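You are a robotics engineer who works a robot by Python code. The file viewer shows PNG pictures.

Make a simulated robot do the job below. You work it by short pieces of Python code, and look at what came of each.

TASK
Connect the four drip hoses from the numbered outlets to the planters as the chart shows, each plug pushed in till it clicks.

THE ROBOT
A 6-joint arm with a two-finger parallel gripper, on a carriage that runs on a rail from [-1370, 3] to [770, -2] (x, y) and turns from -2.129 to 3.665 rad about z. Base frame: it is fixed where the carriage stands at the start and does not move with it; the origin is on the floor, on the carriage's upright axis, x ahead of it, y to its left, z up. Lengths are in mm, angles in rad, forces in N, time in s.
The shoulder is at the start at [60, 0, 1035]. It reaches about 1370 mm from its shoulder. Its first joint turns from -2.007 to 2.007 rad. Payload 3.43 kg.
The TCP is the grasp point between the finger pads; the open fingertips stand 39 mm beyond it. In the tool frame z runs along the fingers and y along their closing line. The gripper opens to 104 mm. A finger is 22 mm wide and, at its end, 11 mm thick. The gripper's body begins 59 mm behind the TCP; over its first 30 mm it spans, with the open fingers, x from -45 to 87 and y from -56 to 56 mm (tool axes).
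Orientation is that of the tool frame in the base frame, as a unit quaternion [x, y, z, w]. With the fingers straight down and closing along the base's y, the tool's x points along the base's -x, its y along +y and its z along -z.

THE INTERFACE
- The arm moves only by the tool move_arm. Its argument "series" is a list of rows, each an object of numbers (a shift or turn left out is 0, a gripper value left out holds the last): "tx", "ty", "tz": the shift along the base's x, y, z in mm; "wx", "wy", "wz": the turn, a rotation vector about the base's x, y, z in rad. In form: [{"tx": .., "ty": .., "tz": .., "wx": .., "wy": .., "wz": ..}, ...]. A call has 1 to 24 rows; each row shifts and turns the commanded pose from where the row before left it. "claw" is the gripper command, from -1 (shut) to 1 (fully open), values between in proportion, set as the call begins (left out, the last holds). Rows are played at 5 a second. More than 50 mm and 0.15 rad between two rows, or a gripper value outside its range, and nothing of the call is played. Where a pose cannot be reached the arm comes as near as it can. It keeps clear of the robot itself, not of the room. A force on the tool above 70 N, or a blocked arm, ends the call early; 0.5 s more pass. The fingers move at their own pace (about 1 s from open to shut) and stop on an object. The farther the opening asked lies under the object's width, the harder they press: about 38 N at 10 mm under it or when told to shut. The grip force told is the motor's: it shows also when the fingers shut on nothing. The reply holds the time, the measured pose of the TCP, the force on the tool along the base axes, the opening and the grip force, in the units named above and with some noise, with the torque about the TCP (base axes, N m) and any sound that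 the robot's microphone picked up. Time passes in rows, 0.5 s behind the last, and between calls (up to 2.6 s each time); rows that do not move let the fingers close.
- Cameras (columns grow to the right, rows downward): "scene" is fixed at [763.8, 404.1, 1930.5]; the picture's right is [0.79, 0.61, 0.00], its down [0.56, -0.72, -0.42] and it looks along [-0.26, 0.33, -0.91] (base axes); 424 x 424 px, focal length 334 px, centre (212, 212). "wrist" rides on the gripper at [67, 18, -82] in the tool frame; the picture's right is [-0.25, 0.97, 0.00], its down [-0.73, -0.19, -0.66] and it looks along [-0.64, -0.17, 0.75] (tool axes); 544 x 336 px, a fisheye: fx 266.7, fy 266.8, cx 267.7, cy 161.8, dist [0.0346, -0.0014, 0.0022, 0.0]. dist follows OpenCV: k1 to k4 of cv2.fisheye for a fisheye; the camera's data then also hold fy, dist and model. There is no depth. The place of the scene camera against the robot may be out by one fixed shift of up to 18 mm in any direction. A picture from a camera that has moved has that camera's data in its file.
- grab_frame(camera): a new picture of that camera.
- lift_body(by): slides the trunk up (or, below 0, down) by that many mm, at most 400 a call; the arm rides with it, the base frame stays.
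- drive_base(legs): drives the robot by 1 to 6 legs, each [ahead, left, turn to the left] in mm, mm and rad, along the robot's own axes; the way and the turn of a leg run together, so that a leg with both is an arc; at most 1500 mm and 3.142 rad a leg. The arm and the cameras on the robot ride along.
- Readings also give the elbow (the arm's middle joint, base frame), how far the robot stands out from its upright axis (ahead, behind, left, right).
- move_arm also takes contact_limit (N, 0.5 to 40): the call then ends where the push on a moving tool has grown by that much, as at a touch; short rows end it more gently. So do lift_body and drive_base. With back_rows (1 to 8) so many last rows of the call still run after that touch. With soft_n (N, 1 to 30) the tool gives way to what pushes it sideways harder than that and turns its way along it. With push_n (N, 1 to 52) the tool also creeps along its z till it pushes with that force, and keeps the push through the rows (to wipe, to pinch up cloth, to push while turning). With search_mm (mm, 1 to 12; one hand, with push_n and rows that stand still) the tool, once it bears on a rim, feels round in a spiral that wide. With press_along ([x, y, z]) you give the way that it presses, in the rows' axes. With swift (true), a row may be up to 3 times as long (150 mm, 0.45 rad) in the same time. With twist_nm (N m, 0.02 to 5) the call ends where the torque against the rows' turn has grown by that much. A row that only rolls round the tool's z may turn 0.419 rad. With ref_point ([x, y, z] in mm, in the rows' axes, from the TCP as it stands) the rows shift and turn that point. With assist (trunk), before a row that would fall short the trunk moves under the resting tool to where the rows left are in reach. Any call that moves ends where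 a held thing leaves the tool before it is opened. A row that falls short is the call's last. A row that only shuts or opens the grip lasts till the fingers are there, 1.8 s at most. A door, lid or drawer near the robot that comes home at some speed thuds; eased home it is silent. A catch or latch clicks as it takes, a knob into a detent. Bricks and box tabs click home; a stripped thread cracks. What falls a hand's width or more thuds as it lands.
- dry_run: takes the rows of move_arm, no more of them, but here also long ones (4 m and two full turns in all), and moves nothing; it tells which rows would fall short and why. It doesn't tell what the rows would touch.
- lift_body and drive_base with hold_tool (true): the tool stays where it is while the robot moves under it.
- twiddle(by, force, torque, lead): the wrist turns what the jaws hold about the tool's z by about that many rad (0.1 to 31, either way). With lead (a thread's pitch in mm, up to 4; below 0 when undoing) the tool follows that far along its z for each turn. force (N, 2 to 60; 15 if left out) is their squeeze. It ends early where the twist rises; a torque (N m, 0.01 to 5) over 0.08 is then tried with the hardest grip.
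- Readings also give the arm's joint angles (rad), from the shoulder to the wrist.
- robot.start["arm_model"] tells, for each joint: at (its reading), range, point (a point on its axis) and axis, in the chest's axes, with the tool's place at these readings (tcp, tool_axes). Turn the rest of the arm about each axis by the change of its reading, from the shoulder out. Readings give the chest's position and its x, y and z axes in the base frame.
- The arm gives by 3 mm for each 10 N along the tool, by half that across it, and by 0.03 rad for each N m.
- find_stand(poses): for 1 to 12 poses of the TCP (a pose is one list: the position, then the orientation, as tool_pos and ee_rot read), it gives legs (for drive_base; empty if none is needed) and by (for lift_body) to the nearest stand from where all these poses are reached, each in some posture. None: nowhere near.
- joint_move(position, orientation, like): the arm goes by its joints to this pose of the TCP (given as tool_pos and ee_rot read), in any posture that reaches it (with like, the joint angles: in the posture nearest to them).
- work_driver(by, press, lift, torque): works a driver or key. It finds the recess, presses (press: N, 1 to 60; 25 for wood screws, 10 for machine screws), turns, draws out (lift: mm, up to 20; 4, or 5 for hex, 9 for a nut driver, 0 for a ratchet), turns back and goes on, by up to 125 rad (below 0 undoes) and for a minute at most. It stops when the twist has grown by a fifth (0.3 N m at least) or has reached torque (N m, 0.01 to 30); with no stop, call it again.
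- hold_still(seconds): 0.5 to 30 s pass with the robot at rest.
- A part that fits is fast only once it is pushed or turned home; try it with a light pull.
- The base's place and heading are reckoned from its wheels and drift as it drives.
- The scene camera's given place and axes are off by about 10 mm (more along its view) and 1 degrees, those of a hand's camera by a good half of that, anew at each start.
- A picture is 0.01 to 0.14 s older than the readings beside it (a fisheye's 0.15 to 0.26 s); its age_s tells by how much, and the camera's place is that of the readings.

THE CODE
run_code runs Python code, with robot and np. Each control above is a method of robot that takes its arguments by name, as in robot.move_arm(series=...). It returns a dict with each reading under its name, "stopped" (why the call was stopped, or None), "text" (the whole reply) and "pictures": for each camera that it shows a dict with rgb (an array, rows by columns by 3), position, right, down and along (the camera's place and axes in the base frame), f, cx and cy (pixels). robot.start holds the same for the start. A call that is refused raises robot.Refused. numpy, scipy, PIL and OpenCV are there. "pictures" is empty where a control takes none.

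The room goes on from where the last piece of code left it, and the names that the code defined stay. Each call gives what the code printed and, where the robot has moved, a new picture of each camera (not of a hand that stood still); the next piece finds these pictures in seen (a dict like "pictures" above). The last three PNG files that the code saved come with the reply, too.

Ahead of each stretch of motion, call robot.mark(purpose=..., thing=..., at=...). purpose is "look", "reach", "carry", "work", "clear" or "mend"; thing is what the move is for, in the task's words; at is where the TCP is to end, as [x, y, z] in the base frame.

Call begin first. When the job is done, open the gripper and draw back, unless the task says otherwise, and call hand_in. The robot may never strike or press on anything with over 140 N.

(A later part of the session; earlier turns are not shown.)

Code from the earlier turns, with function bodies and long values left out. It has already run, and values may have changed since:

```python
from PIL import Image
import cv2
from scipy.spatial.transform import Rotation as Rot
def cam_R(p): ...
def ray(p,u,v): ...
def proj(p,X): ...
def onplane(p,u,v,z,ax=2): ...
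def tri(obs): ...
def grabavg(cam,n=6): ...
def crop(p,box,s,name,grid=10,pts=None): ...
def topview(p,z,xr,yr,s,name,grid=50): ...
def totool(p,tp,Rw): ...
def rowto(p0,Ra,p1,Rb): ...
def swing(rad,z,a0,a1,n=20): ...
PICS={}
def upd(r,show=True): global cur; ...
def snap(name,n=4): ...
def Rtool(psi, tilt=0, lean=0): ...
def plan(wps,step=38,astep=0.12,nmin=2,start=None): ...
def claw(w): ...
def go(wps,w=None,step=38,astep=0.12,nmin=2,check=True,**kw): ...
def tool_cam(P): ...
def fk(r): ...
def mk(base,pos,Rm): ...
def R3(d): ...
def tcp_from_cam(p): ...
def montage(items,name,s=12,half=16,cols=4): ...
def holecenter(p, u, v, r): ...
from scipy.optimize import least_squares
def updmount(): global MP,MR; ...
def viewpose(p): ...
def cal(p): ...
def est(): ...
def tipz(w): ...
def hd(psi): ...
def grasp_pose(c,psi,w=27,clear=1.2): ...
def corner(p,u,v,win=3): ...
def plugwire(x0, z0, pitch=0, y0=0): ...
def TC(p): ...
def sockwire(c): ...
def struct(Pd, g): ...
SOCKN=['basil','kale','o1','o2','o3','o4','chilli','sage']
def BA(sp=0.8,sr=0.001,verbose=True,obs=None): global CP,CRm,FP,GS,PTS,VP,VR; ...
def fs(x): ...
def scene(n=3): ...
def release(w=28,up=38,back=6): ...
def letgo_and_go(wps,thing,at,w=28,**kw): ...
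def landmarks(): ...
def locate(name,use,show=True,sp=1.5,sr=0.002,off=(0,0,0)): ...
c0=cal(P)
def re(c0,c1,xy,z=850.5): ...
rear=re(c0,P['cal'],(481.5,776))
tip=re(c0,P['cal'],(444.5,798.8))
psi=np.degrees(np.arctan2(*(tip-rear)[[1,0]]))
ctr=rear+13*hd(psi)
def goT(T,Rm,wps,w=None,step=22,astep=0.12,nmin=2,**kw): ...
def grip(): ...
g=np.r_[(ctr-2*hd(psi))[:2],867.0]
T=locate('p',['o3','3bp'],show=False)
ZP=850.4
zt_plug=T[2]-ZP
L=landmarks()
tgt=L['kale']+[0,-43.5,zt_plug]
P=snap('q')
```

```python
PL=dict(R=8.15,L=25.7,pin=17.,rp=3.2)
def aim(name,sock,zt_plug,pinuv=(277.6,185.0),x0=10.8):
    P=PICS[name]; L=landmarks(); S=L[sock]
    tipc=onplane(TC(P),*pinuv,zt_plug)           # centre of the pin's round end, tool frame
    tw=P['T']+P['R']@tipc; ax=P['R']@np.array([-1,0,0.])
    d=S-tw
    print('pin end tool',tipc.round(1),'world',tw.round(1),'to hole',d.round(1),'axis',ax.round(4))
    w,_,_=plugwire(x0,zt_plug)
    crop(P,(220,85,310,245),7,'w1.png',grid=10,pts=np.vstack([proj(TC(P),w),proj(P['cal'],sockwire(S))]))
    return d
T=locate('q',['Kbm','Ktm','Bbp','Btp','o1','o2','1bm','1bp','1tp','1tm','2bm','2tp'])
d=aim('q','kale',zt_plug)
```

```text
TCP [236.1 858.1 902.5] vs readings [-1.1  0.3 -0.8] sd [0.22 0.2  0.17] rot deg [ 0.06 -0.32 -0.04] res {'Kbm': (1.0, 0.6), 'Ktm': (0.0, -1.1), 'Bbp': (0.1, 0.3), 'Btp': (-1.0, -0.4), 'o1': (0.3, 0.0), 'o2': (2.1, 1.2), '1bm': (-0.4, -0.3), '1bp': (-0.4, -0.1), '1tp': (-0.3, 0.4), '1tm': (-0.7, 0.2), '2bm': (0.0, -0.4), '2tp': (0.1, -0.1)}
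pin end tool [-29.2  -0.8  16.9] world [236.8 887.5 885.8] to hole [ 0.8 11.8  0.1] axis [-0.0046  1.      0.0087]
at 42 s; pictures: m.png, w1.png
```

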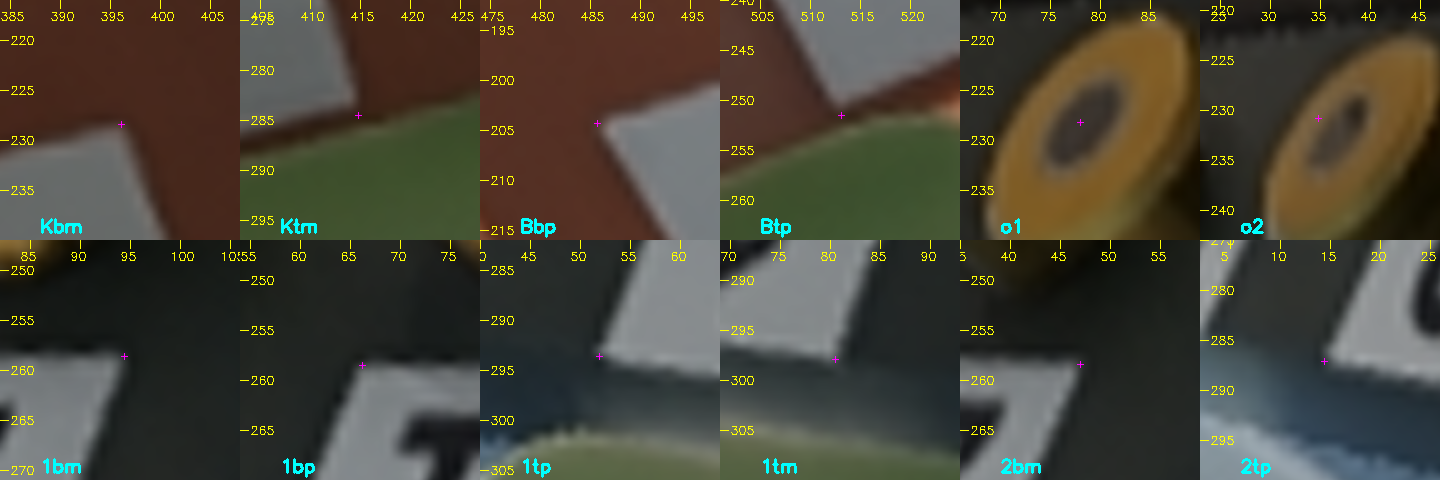

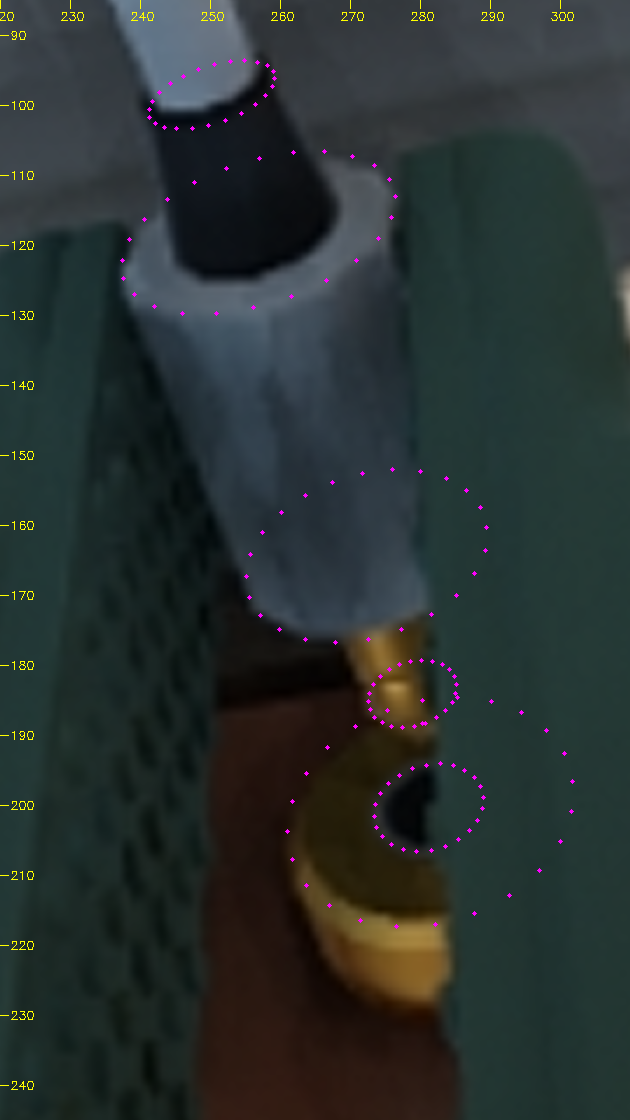

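```python
def insert(d,thing,limit=14,extra=6.5,pull=2.2):
    p,_=est(); tot=d[1]+14
    robot.mark(purpose='work',thing=thing,at=[float(p[0]+d[0]),float(p[1]+tot),float(p[2]+d[2])])
    n=int(np.ceil((tot+extra-8)/3.2)); st_=(tot+extra-8)/n
    rows=[dict(tx=float(d[0])*0.6,tz=float(d[2])*0.6,ty=3.5),dict(tx=float(d[0])*0.4,tz=float(d[2])*0.4,ty=4.5)]+[dict(ty=float(st_)) for _ in range(n)]
    rows+=[dict(ty=-pull/2),dict(ty=-pull/2),dict(ty=0),dict(ty=0)]
    print('expect y',p[1]+tot)
    return upd(robot.move_arm(series=rows,contact_limit=limit,back_rows=4))
r=insert([0.4,11.8,0.1],'white hose plug into kale planter')
P=snap('r'); crop(P,(200,90,340,250),6,'w1.png',grid=10)
topview(scene(),850,(-150,1000),(480,950),1.3,'top.png')
```

```text
expect y 883.6031560192706
t 45.7 pos [238.5, 884.2, 902.2] psi 90.2 z [-0.     0.006 -1.   ] F [1.0, 4.0, -1.9] M [0.05, -0.02, 0.0] w 16.9 grip 37.8 j1 -0.093 stopped: None
    ['mean force: [0.04, 3.67, -0.48]', "joints allow a turn about the tool's z of: [3.142, -2.618]", 'a touch in row 11; it went on from row 12', 'heard: snap']
at 46 s; pictures: scene, wrist, w1.png, top.png
```

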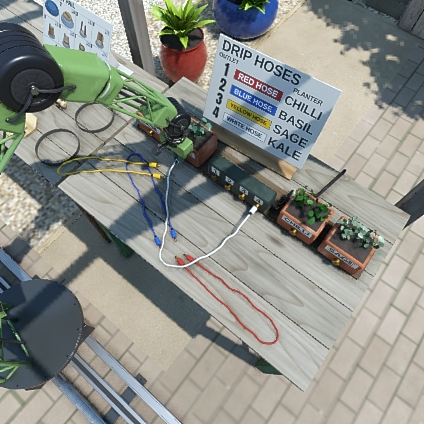

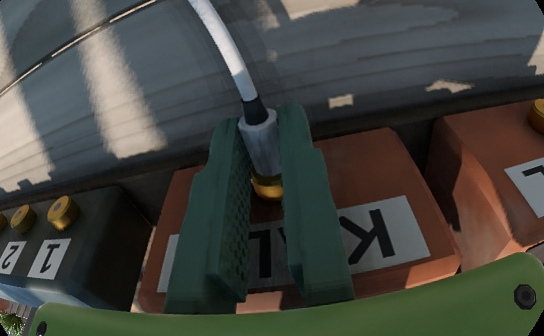

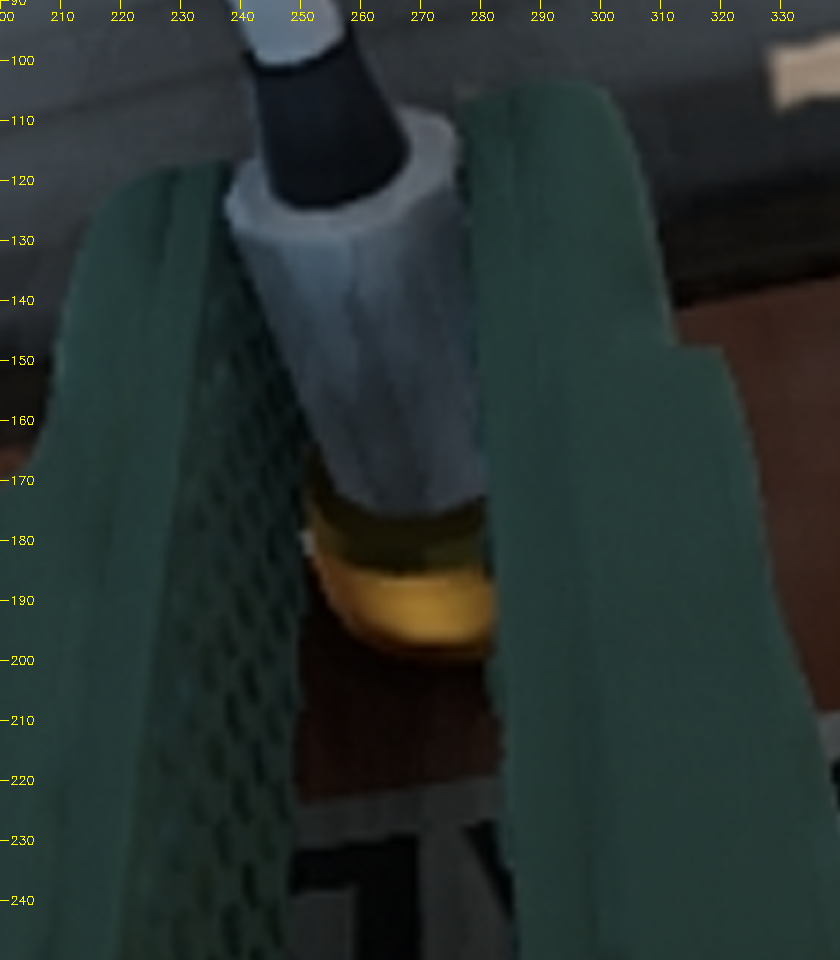

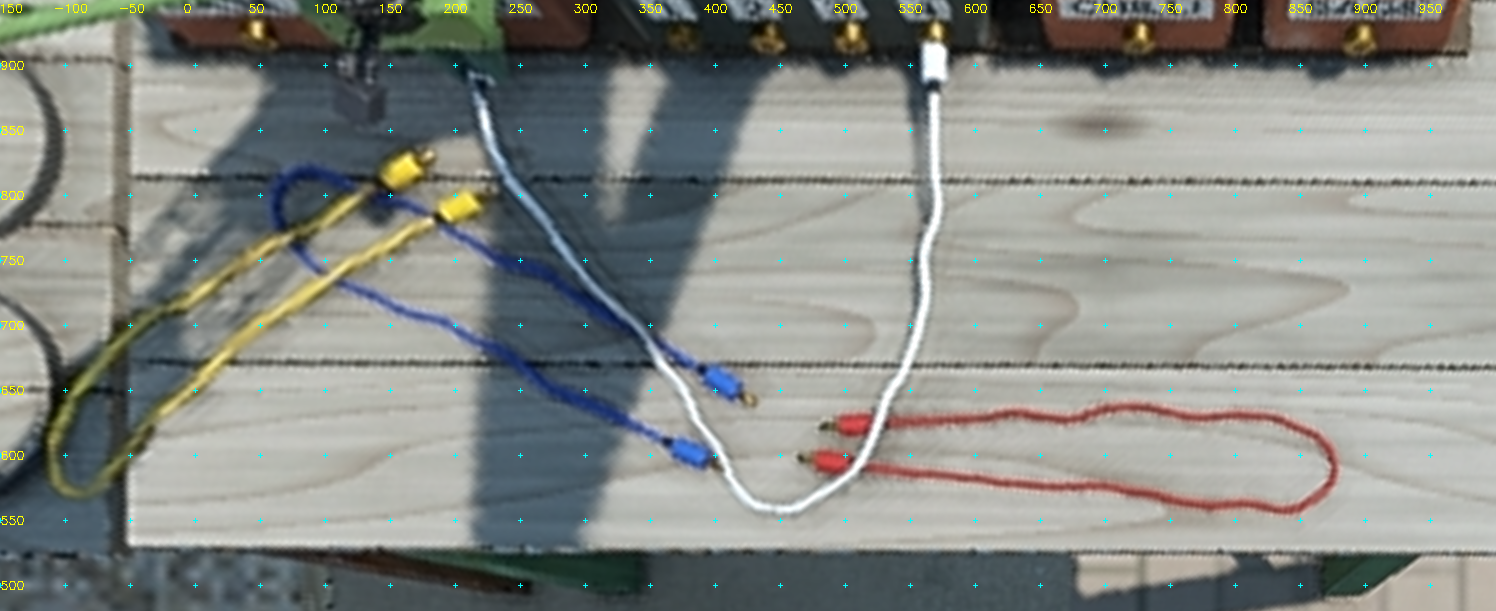

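```python
import time
DS=20.; NS=43   # segments, the first and the last two are the plugs
def rest_turn():
    k=np.zeros(NS-1); m=(NS-1)/2-0.5
    w=np.clip(2.4+0.5-np.abs(np.arange(NS-1)-m),0,1); return np.pi*w/w.sum()
K0=rest_turn()    # node 0 = the left plug (facing along the plugs), turning counter-clockwise to the right plug
def nodes(x):
    th_=x[2:]; return np.vstack([x[:2],x[:2]+np.cumsum(DS*np.stack([np.cos(th_),np.sin(th_)],1),0)])
def jac(x):
    th_=x[2:]; J=np.zeros((NS+1,2,NS+2)); J[:,0,0]=1; J[:,1,1]=1
    Lm=np.tril(np.ones((NS+1,NS)),-1); J[:,0,2:]=Lm*(-DS*np.sin(th_)); J[:,1,2:]=Lm*(DS*np.cos(th_)); return J
def init_from(left,psi):
    th_=np.radians(psi+180)+np.r_[0,np.cumsum(K0)]; return np.r_[np.array(left[:2])+10*hd(psi)[:2],th_]
Dm=np.zeros((NS-1,NS+2)); Dm[np.arange(NS-1),np.arange(NS-1)+2]=-1; Dm[np.arange(NS-1),np.arange(NS-1)+3]=1
def stepsim(x,holds,lam,mp,free=120,iters=25,eps=0.15,wall=898):
    X0=nodes(x); f=np.full(NS+1,DS); f[[0,1,-2,-1]]+=mp/2
    kb=np.full(NS-1,lam**3/DS); kb[[0,-1]]*=4
    for seg,p,a,lift in holds:
        if lift:
            dist=np.abs(np.arange(NS+1)-seg-0.5)*DS; f=f*np.clip((dist-free*lift)/40,0,1)
    for it in range(iters):
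        X=nodes(x); J=jac(x); dX=X-X0; w=f/np.sqrt((dX**2).sum(1)+eps**2)
        Jf=J.reshape(-1,NS+2); ww=np.repeat(w,2)
        Hh=Jf.T@(Jf*ww[:,None])+Dm.T@(Dm*kb[:,None]); g=Jf.T@(ww*dX.ravel())+Dm.T@(kb*(Dm@x-K0))
        for seg,p,a,lift in holds:
            Jc=(J[seg]+J[seg+1])/2; e=(X[seg]+X[seg+1])/2-p; Hh+=1e4*Jc.T@Jc; g+=1e4*Jc.T@e
            Hh[seg+2,seg+2]+=1e8; g[seg+2]+=1e8*(x[seg+2]-a)
        m=X[:,1]>wall
        if m.any(): Jw=J[m,1]; Hh+=300*Jw.T@Jw; g+=300*Jw.T@(X[m,1]-wall)
        dx=-np.linalg.solve(Hh+1e-6*np.eye(NS+2),g); s=min(1,0.15/np.abs(dx[2:]).max()); x=x+dx*s
        if np.abs(Jf@dx).max()<0.02: break
    return x
def segpose(x,seg): X=nodes(x); return (X[seg]+X[seg+1])/2,x[seg+2]
def simmove(x,seg,wps,lam,mp,fixed=(),lift=1,trace=None):
    # wps: (x,y,turn in degrees from the start)
    p0,a0=segpose(x,seg); pts=np.array([[*p0,0]]+[list(w) for w in wps],float)
    fx=[(s,*segpose(x,s),1) for s in fixed]
    for a,b in zip(pts[:-1],pts[1:]):
        n=int(max(np.linalg.norm(b[:2]-a[:2])/8,abs(b[2]-a[2])/4))+1
        for t in np.arange(1,n+1)/n:
            q=a+(b-a)*t; x=stepsim(x,fx+[(seg,q[:2],a0+np.radians(q[2]),lift)],lam,mp)
        if trace is not None: trace.append(nodes(x))
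    return x
def drawsim(curves,name,bg=None,xr=(-200,1050),yr=(430,950),s=1.2):
    im=topview(bg,850,xr,yr,s,None) if bg is not None else np.full((int((yr[1]-yr[0])*s),int((xr[1]-xr[0])*s),3),200,np.uint8)
    for X,col in curves:
        pp=np.stack([(X[:,0]-xr[0])*s,(yr[1]-X[:,1])*s],1).astype(np.int32)
        cv2.polylines(im,[pp],False,col,2,cv2.LINE_AA); cv2.line(im,tuple(pp[0]),tuple(pp[1]),col,7); cv2.line(im,tuple(pp[-1]),tuple(pp[-2]),col,7)
    if name: Image.fromarray(im).save(name)
    return im
t0=time.time()
for lam in (150,200,260,340):
  for mp in (60,200):
    xw=init_from((457,792.5),145); 
    xw=simmove(xw,NS-1,[(565,845,-49),(575,858,-55),(575,885,-55)],lam,mp)
    a=segpose(xw,0)[0]; ap1=nodes(xw)[NS//2+1]
    xw=simmove(xw,0,[(440,788,-5),(290,808,-40),(237,858,-58)],lam,mp,fixed=[NS-1])
    xy=init_from((276,897),17); xy=simmove(xy,7,[(112,836,4),(42,772,16)],lam,mp,lift=0.3)
    print(lam,mp,'W2',a.round(),'apex',ap1.round(),'apex2',nodes(xw)[NS//2+1].round(),'| Y1',segpose(xy,0)[0].round(),'Y2',segpose(xy,NS-1)[0].round(),'apex',nodes(xy)[NS//2+1].round())
print(time.time()-t0,'seen: W2 (470,783) apex (790,595) apex2 (460,545) | Y1 (175,843) Y2 (229,802) apex (-92,618)')
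```

```text
150 60 W2 [463. 788.] apex [807. 572.] apex2 [458. 509.] | Y1 [161. 847.] Y2 [207. 818.] apex [-148.  625.]
150 200 W2 [460. 790.] apex [804. 571.] apex2 [457. 509.] | Y1 [161. 846.] Y2 [231. 820.] apex [-109.  603.]
200 60 W2 [476. 786.] apex [810. 573.] apex2 [443. 506.] | Y1 [160. 847.] Y2 [189. 816.] apex [-162.  617.]
200 200 W2 [474. 784.] apex [807. 570.] apex2 [444. 505.] | Y1 [161. 846.] Y2 [201. 812.] apex [-143.  599.]
260 60 W2 [471. 797.] apex [787. 554.] apex2 [432. 508.] | Y1 [160. 848.] Y2 [185. 816.] apex [-159.  606.]
260 200 W2 [470. 792.] apex [787. 554.] apex2 [432. 508.] | Y1 [160. 847.] Y2 [192. 811.] apex [-150.  598.]
340 60 W2 [460. 831.] apex [690. 501.] apex2 [415. 515.] | Y1 [160. 848.] Y2 [185. 815.] apex [-154.  598.]
340 200 W2 [453. 819.] apex [706. 507.] apex2 [419. 514.] | Y1 [160. 848.] Y2 [190. 810.] apex [-151.  595.]
4.163159608840942 seen: W2 (470,783) apex (790,595) apex2 (460,545) | Y1 (175,843) Y2 (229,802) apex (-92,618)
at 46 s; pictures: none, as the robot has not moved
```

```python
NS=40; K0=rest_turn()
Dm=np.zeros((NS-1,NS+2)); Dm[np.arange(NS-1),np.arange(NS-1)+2]=-1; Dm[np.arange(NS-1),np.arange(NS-1)+3]=1
lam,mp=170,150
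BG=scene()
xw=init_from((457,792.5),145); xw=simmove(xw,NS-1,[(565,845,-49),(575,858,-55),(575,885,-55)],lam,mp)
xw=simmove(xw,0,[(440,788,-5),(290,808,-40),(237,858,-58),(237,886,-58)],lam,mp,fixed=[NS-1])
xy0=init_from((276,897),17); xy0=simmove(xy0,7,[(112,836,4),(42,772,16),(30,728,19)],lam,mp,lift=0.3)
xb0=init_from((406,655),-32); xr0=init_from((500,575),180)
def turn_to(x,seg,psi):
    a=np.degrees(segpose(x,seg)[1])+(180 if seg==0 else 0); return (psi-a+180)%360-180
def plugin(x,seg,sx,via=(),fixed=(),trace=None):
    t=turn_to(x,seg,90); p=segpose(x,seg)[0]
    w=[(v[0],v[1],t*v[2]) for v in via]+[(sx,856,t),(sx,886,t)]
    return simmove(x,seg,w,lam,mp,fixed=fixed,trace=trace)
Y=(255,220,0); B=(0,60,255); Rr=(255,0,0); Wh=(255,255,255)
ims=[]
def show2(x0,first,s1,s2,col,via=()):
    x1=plugin(x0,first,s1,via); o=NS-1-first; p,a=segpose(x1,o)
    print('free plug',p.round(),'heading',round((np.degrees(a)+(180 if o==0 else 0)+180)%360-180))
    x2=plugin(x1,o,s2,fixed=[first])
    ims.append(drawsim([(nodes(xw),Wh),(nodes(x1),col),(nodes(x2),tuple(c//2 for c in col))],None,bg=BG,s=0.6,yr=(400,950)))
show2(xy0,0,513,893,Y); show2(xy0,NS-1,893,513,Y,via=[(600,780,0.3)]); show2(xy0,NS-1,513,893,Y)
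show2(xb0,0,72,451,B); show2(xb0,NS-1,451,72,B); show2(xb0,0,451,72,B);show2(xb0,NS-1,72,451,B)
show2(xr0,0,389,728,Rr); show2(xr0,NS-1,728,389,Rr); show2(xr0,NS-1,389,728,Rr)
Image.fromarray(np.vstack([np.hstack(ims[i:i+2]) for i in range(0,10,2)])).save('sim.png')
```

```text
free plug [277. 889.] heading 114
free plug [278. 837.] heading 162
free plug [174. 888.] heading 104
free plug [176. 706.] heading -4
free plug [439. 636.] heading -52
free plug [391. 594.] heading -24
free plug [254. 718.] heading -20
free plug [329. 682.] heading -156
free plug [528. 580.] heading 176
free plug [424. 528.] heading -170
at 46 s; pictures: sim.png
```

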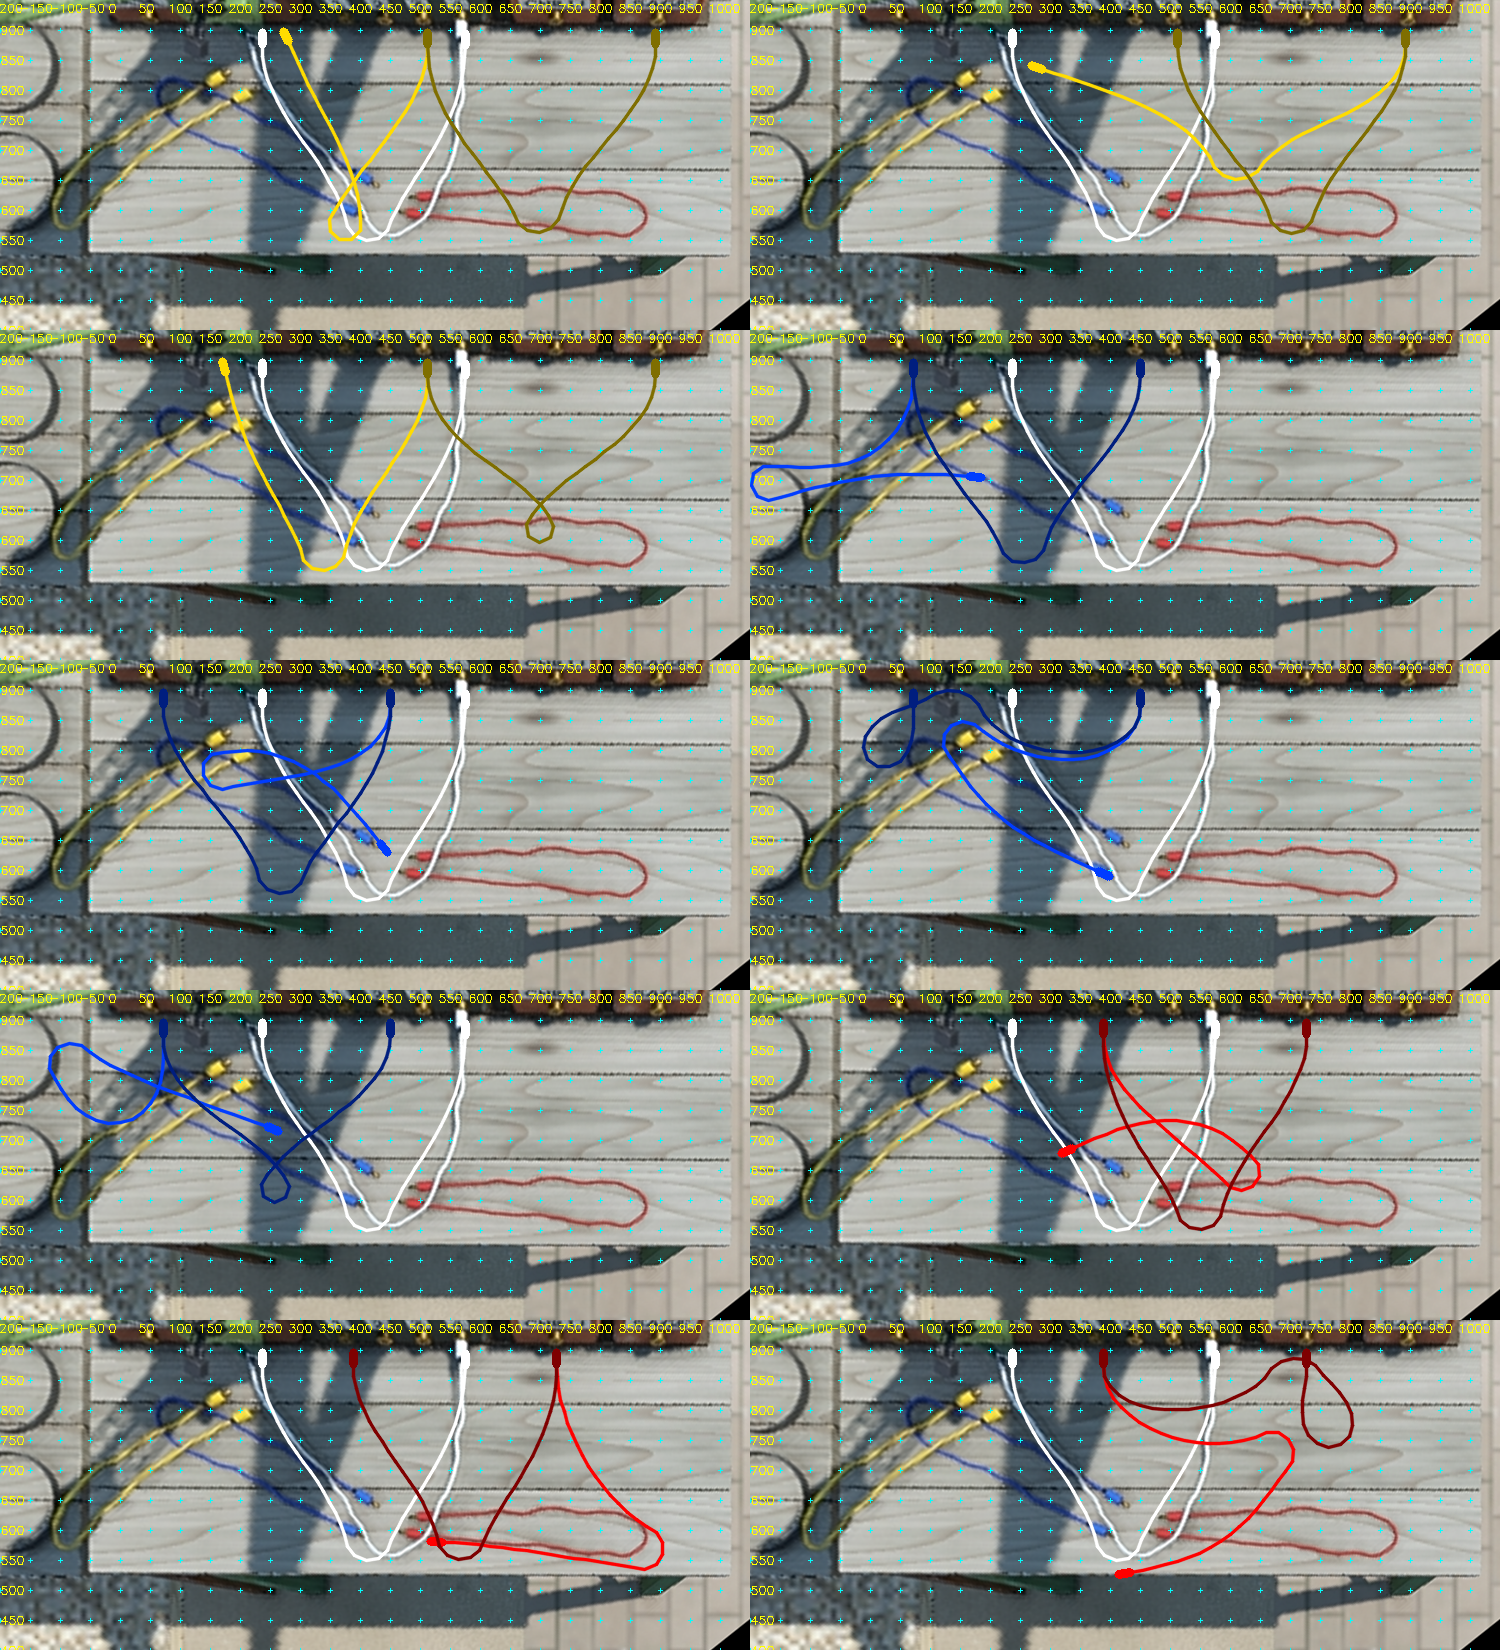

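```python
ims=[]
seg=NS//2; p,a=segpose(xw,seg); print(p,np.degrees(a))
for dx,dy in [(-60,0),(-100,5),(-140,10)]:
    x1=simmove(xw,seg,[(p[0]+dx,p[1]+dy,dx*0.15)],lam,mp,fixed=[0,NS-1],lift=0)
    x2=x1
    for _ in range(6): x2=stepsim(x2,[(s,*segpose(x1,s),1) for s in (0,NS-1)],lam,mp,eps=0.02,iters=40)
    X=nodes(x2); print(dx,'apex',X[NS//2].round(),'right strand x at 623,597',np.interp([623,597],X[NS//2+1:,1],X[NS//2+1:,0]).round())
    ims.append(drawsim([(nodes(x1),(120,120,120)),(X,(0,255,255))],None,bg=BG,s=0.9,xr=(150,700),yr=(480,950)))
Image.fromarray(np.hstack(ims)).save('sim.png')
p0,Ra=est(); hdg=np.radians(70.1); shp=np.array([0.3,-0.2])+60*np.array([np.cos(hdg),np.sin(hdg)])
for a in (-20,-21,-22,-23,-24,-25,20,21,22):
    q=np.r_[shp+950*np.array([np.cos(hdg+np.radians(a)),np.sin(hdg+np.radians(a))]),950]
    print(a,robot.dry_run(series=[dict(tz=48),rowto(p0+[0,0,48],Ra,q,Ra)])['text'][:100])
```

```text
[420.12577299 551.49065894] 369.0176810550646
-60 apex [384. 539.] right strand x at 623,597 [441. 429.]
-100 apex [370. 532.] right strand x at 623,597 [433. 420.]
-140 apex [353. 526.] right strand x at 623,597 [424. 409.]
-20 every row is in reach
-21 every row is in reach
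-22 would fall short: row 2 (row 2: the arm would meet the robot's body; short by 13.0 mm and 0.0 rad; n
-23 would fall short: row 2 (row 2: the arm would meet the robot's body; short by 31.0 mm and 0.0 rad; n
-24 would fall short: row 2 (row 2: the arm would meet the robot's body; short by 49.0 mm and 0.0 rad; n
-25 would fall short: row 2 (row 2: the arm would meet the robot's body; short by 67.0 mm and 0.0 rad; n
20 every row is in reach
21 every row is in reach
22 would fall short: row 2 (row 2: the arm would meet the robot's body; short by 17.0 mm and 0.0 rad; n
at 46 s; pictures: scene, wrist, sim.png
```

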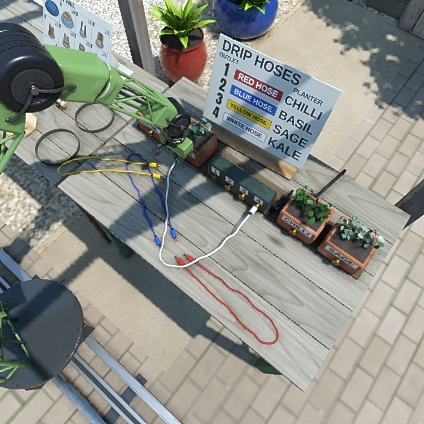

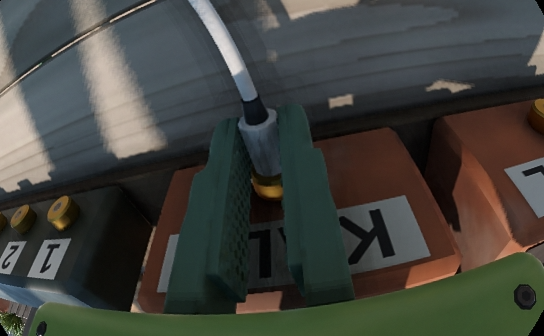

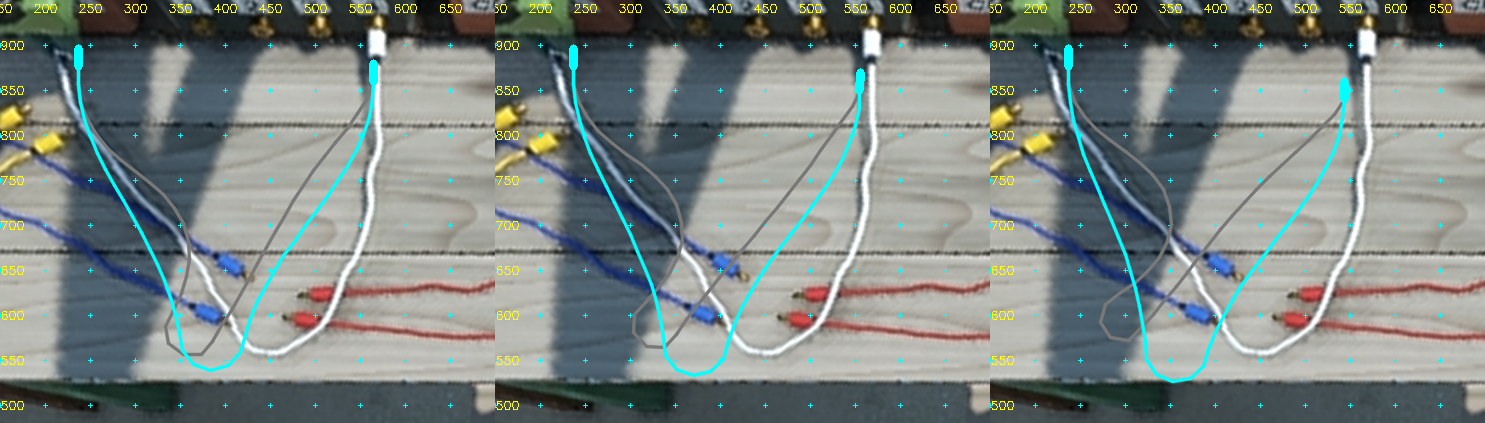

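```python
p,_=est()
robot.mark(purpose='clear',thing='white hose plug',at=[float(p[0]),float(p[1]-30),float(p[2]+55)])
upd(robot.move_arm(series=[dict(tx=0),dict(tz=9,ty=0.5),dict(tz=17,ty=-3),dict(tz=18,ty=-14),dict(tz=11,ty=-14)],claw=claw(28)))
robot.mark(purpose='reach',thing='white hose (bow lying on the red plugs)',at=[450,558,875])
h=cur['robot x, y, heading'][2]; dx,dy=188.,-0.44
r=upd(robot.drive_base(legs=[[float(dx*np.cos(h)+dy*np.sin(h)),float(-dx*np.sin(h)+dy*np.cos(h)),0.0]])); print(r['robot x, y, heading'])
P=snap('s'); crop(P,(0,0,544,336),2.6,'w0.png',grid=20)
topview(scene(),850,(-150,1000),(480,950),1.3,'top.png')
```

```text
t 47.8 pos [236.1, 854.2, 958.2] psi 90.2 z [-0.     0.006 -1.   ] F [0.5, -0.3, -0.2] M [-0.03, 0.02, 0.01] w 28.4 grip 0.0 j1 -0.084 stopped: None
    ["joints allow a turn about the tool's z of: [3.142, -2.618]"]
t 49.6 pos [427.2, 853.3, 957.7] psi 90.0 z [-0.001  0.004 -1.   ] F [-0.1, -0.2, -0.1] M [0.01, -0.02, 0.01] w 28.4 grip 0.0 j1 -0.084 stopped: None
[193.9, -3.2, 1.216]
at 50 s; pictures: scene, wrist, w0.png, top.png
```

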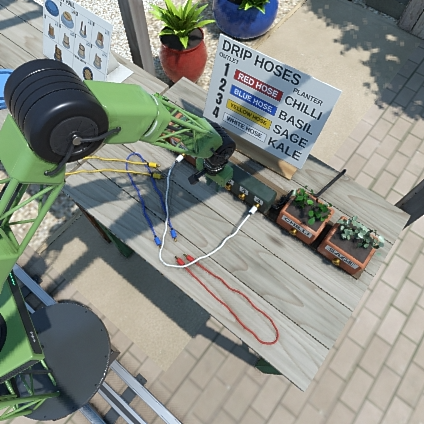

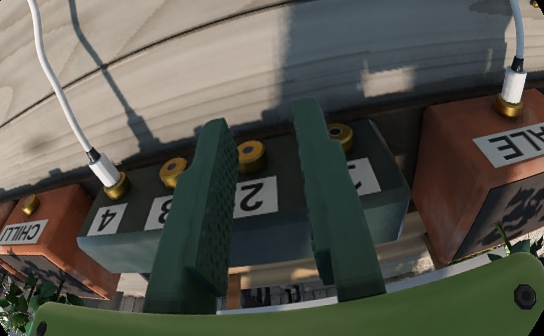

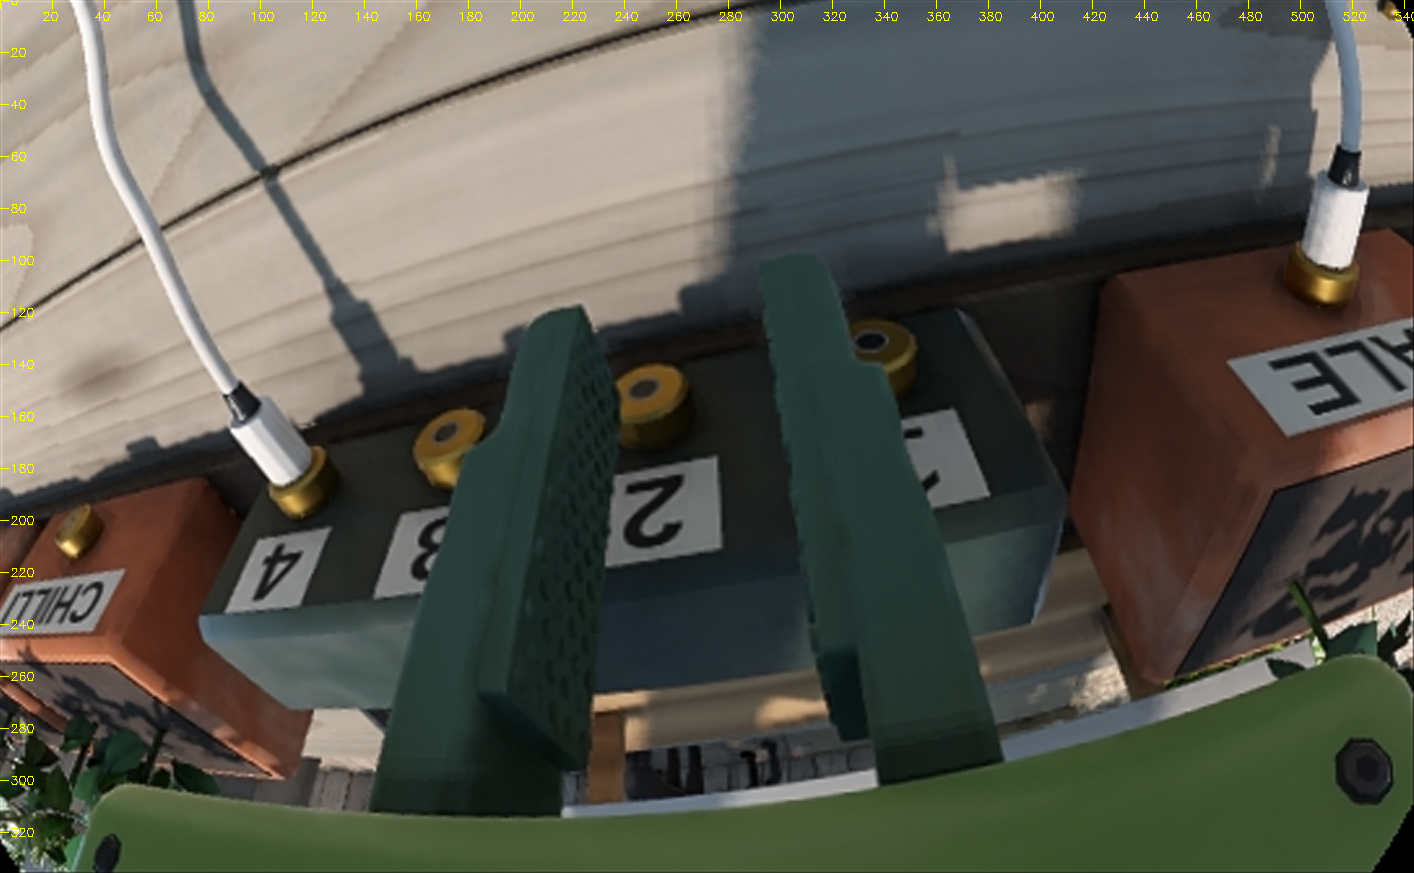

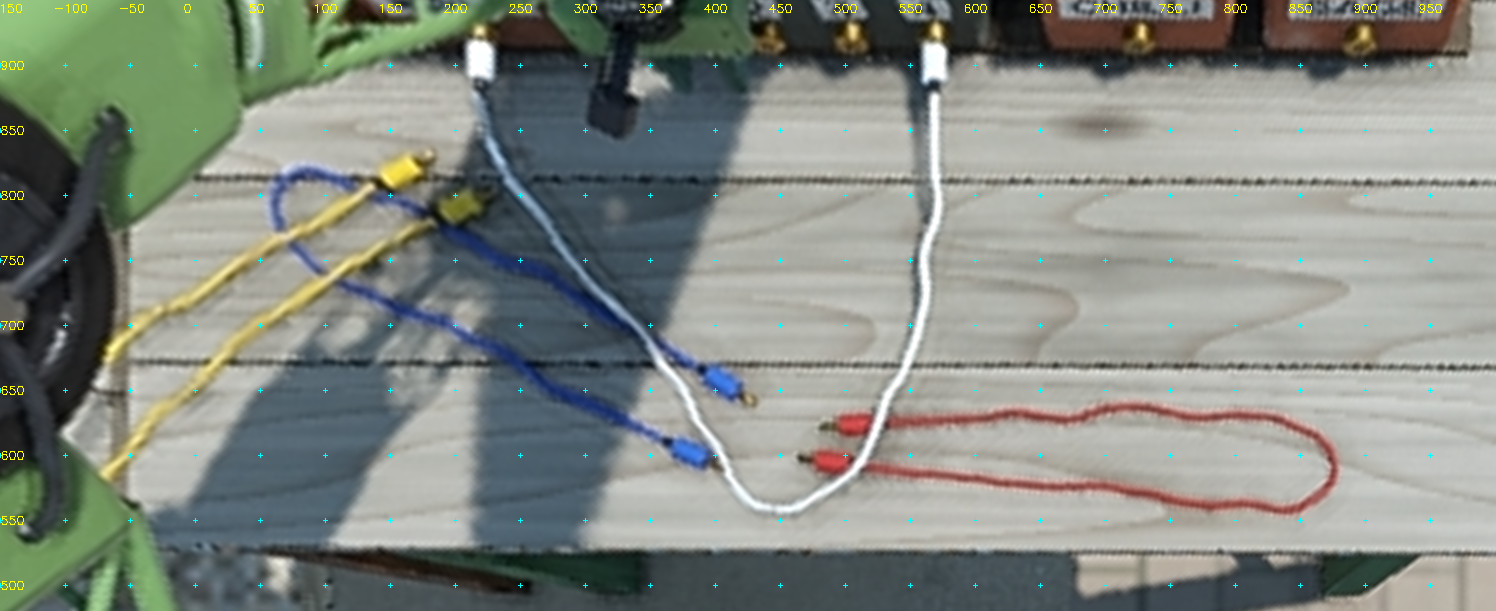

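```python
use=[('o1',(335,131.5)),('o2',(248,149)),('o3',(171.5,166.5)),('1bm',(366.5,157)),('1tm',(381,190.5)),('2bm',(276,175.5)),('2tm',(277.5,209.5)),('3bp',(154.5,198)),('3tp',(144,230)),('4bm',(127.5,202.5)),('4bp',(100,207.5)),('4tp',(86.5,236)),('4tm',(116,233)),('Kbp',(472,138.5)),('Ktp',(495.5,167.5)),('Cbm',(48,218.5))]
T=locate('s',use,sp=6,sr=0.01)
```

```text
TCP [427.1 853.2 958.9] vs readings [ 0.  -0.3  0.7] sd [0.2  0.28 0.33] rot deg [-0.28 -0.09 -0.03] res {'o1': (2.4, -1.1), 'o2': (0.0, -0.0), 'o3': (0.5, 0.1), '1bm': (-0.3, -0.1), '1tm': (0.3, 0.6), '2bm': (-0.1, -0.1), '2tm': (-0.1, 0.3), '3bp': (-0.3, 0.4), '3tp': (-0.7, 0.1), '4bm': (0.1, -0.2), '4bp': (0.2, -0.1), '4tp': (0.1, -0.0), '4tm': (-0.3, 0.2), 'Kbp': (-0.2, 0.1), 'Ktp': (-0.5, -0.4), 'Cbm': (0.3, -0.2)}
at 50 s; pictures: m.png
```

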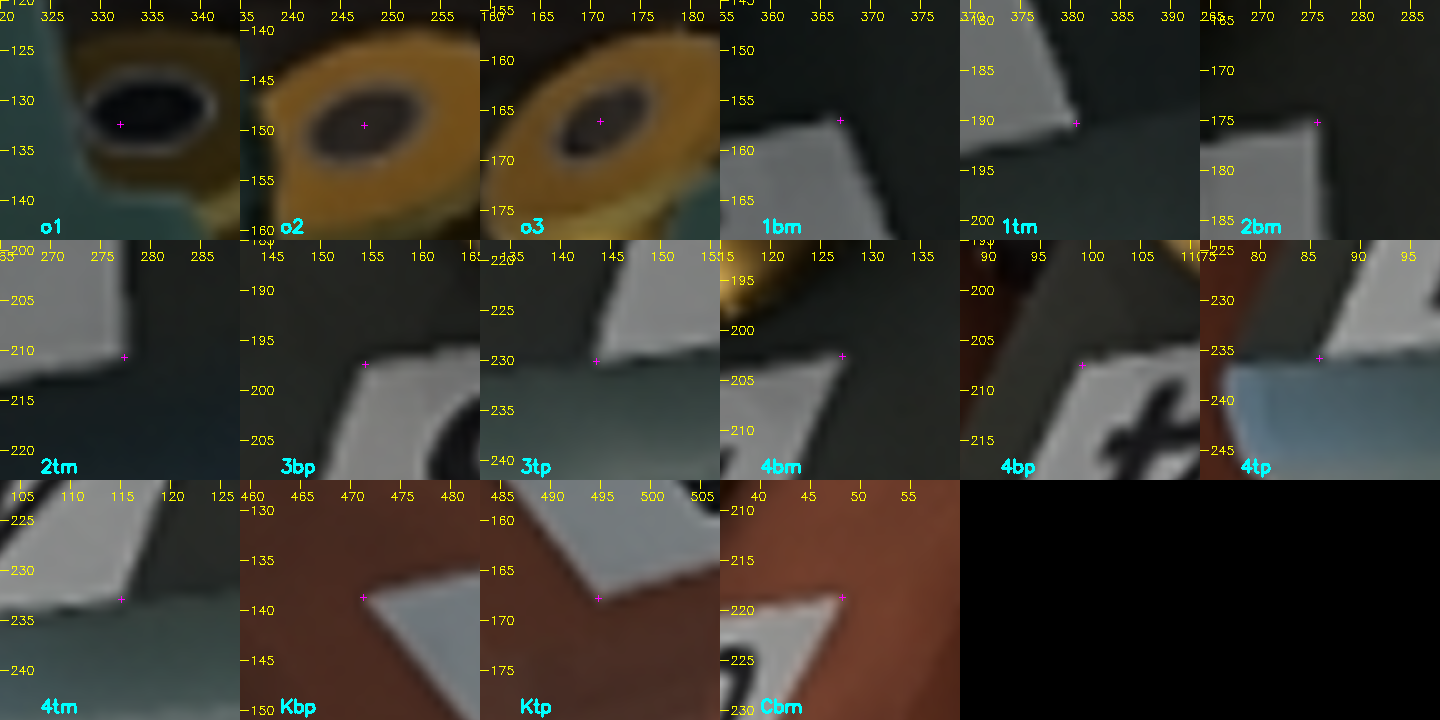

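```python
go([((445,640,950),Rtool(160)),((452,558,912),Rtool(180))],w=18,step=34)
P=snap('t'); crop(P,(0,0,544,336),2.6,'w0.png',grid=20)
topview(cal(P),851,(340,560),(515,690),6,'ta.png',grid=10)
```

```text
t 53.2 pos [452.9, 557.4, 913.2] psi -180.0 z [ 0.002  0.004 -1.   ] F [0.4, -0.7, 1.0] M [0.0, 0.0, 0.01] w 18.6 grip 0.0 j1 0.099 stopped: None
    ["joints allow a turn about the tool's z of: [5.061, -1.047]"]
at 53 s; pictures: scene, wrist, w0.png, ta.png
```

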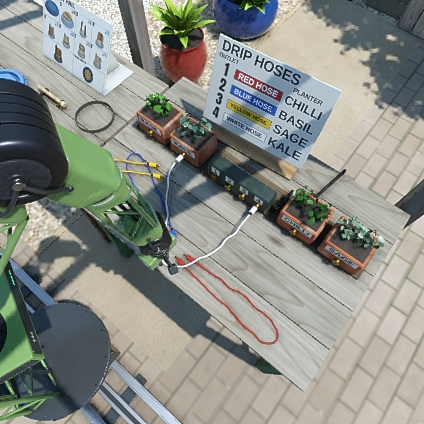

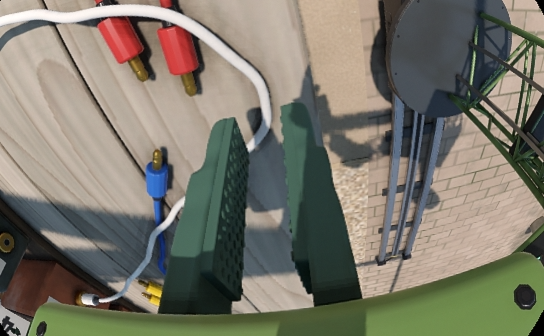

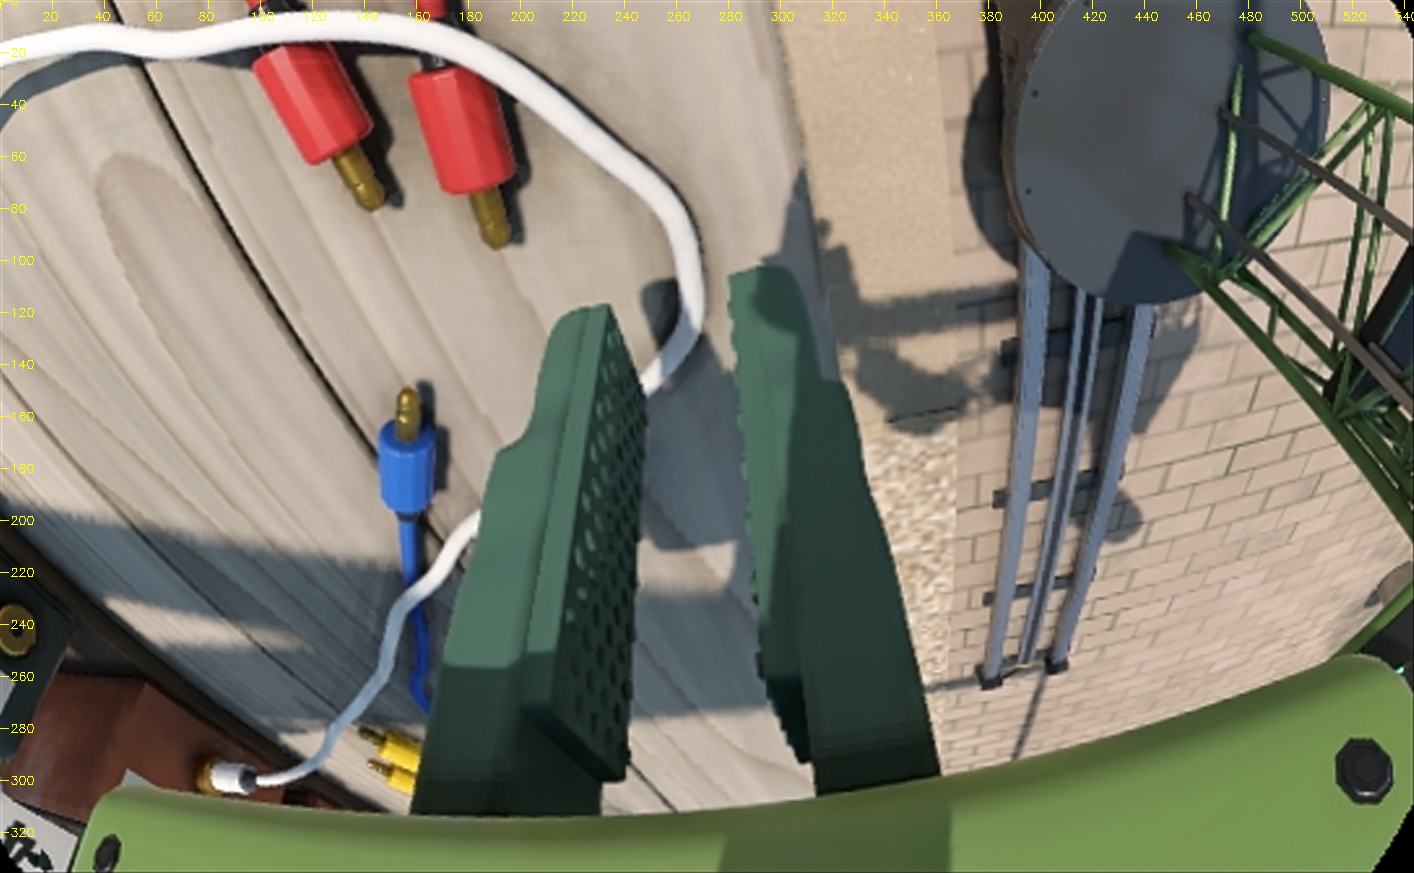

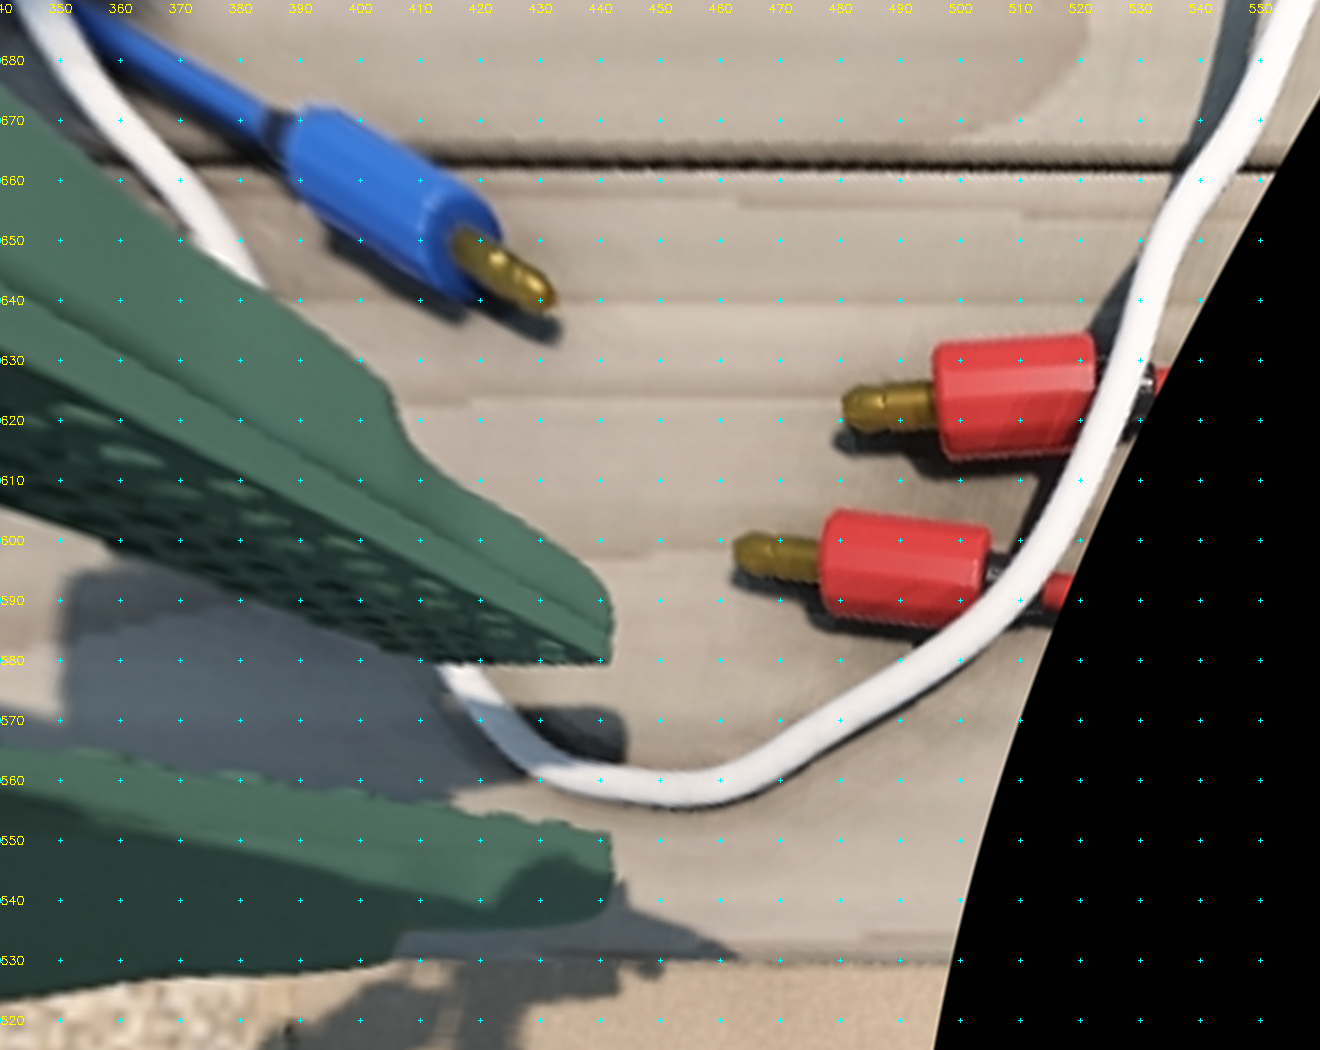

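```python
go([((446.5,559.5,885),Rtool(177)),((446,559.5,864.8),Rtool(177))],w=14,step=16)
upd(robot.move_arm(series=[dict(tz=-0.6),dict(tx=0)],claw=claw(1.5)))
P=snap('u'); crop(P,(0,0,544,336),2.6,'w0.png',grid=20)
```

```text
t 54.8 pos [446.6, 558.4, 863.3] psi 177.1 z [-0.   -0.01 -1.  ] F [-0.1, 0.7, 0.1] M [-0.01, 0.02, -0.01] w 14.5 grip 0.1 j1 0.086 stopped: None
    ["joints allow a turn about the tool's z of: [5.061, -1.222]"]
t 55.7 pos [445.6, 559.4, 863.5] psi 177.1 z [-0.   -0.01 -1.  ] F [-0.2, 0.3, -0.5] M [0.03, 0.01, 0.0] w 5.1 grip 37.9 j1 0.086 stopped: None
    ["joints allow a turn about the tool's z of: [5.061, -1.222]"]
at 56 s; pictures: scene, wrist, w0.png
```

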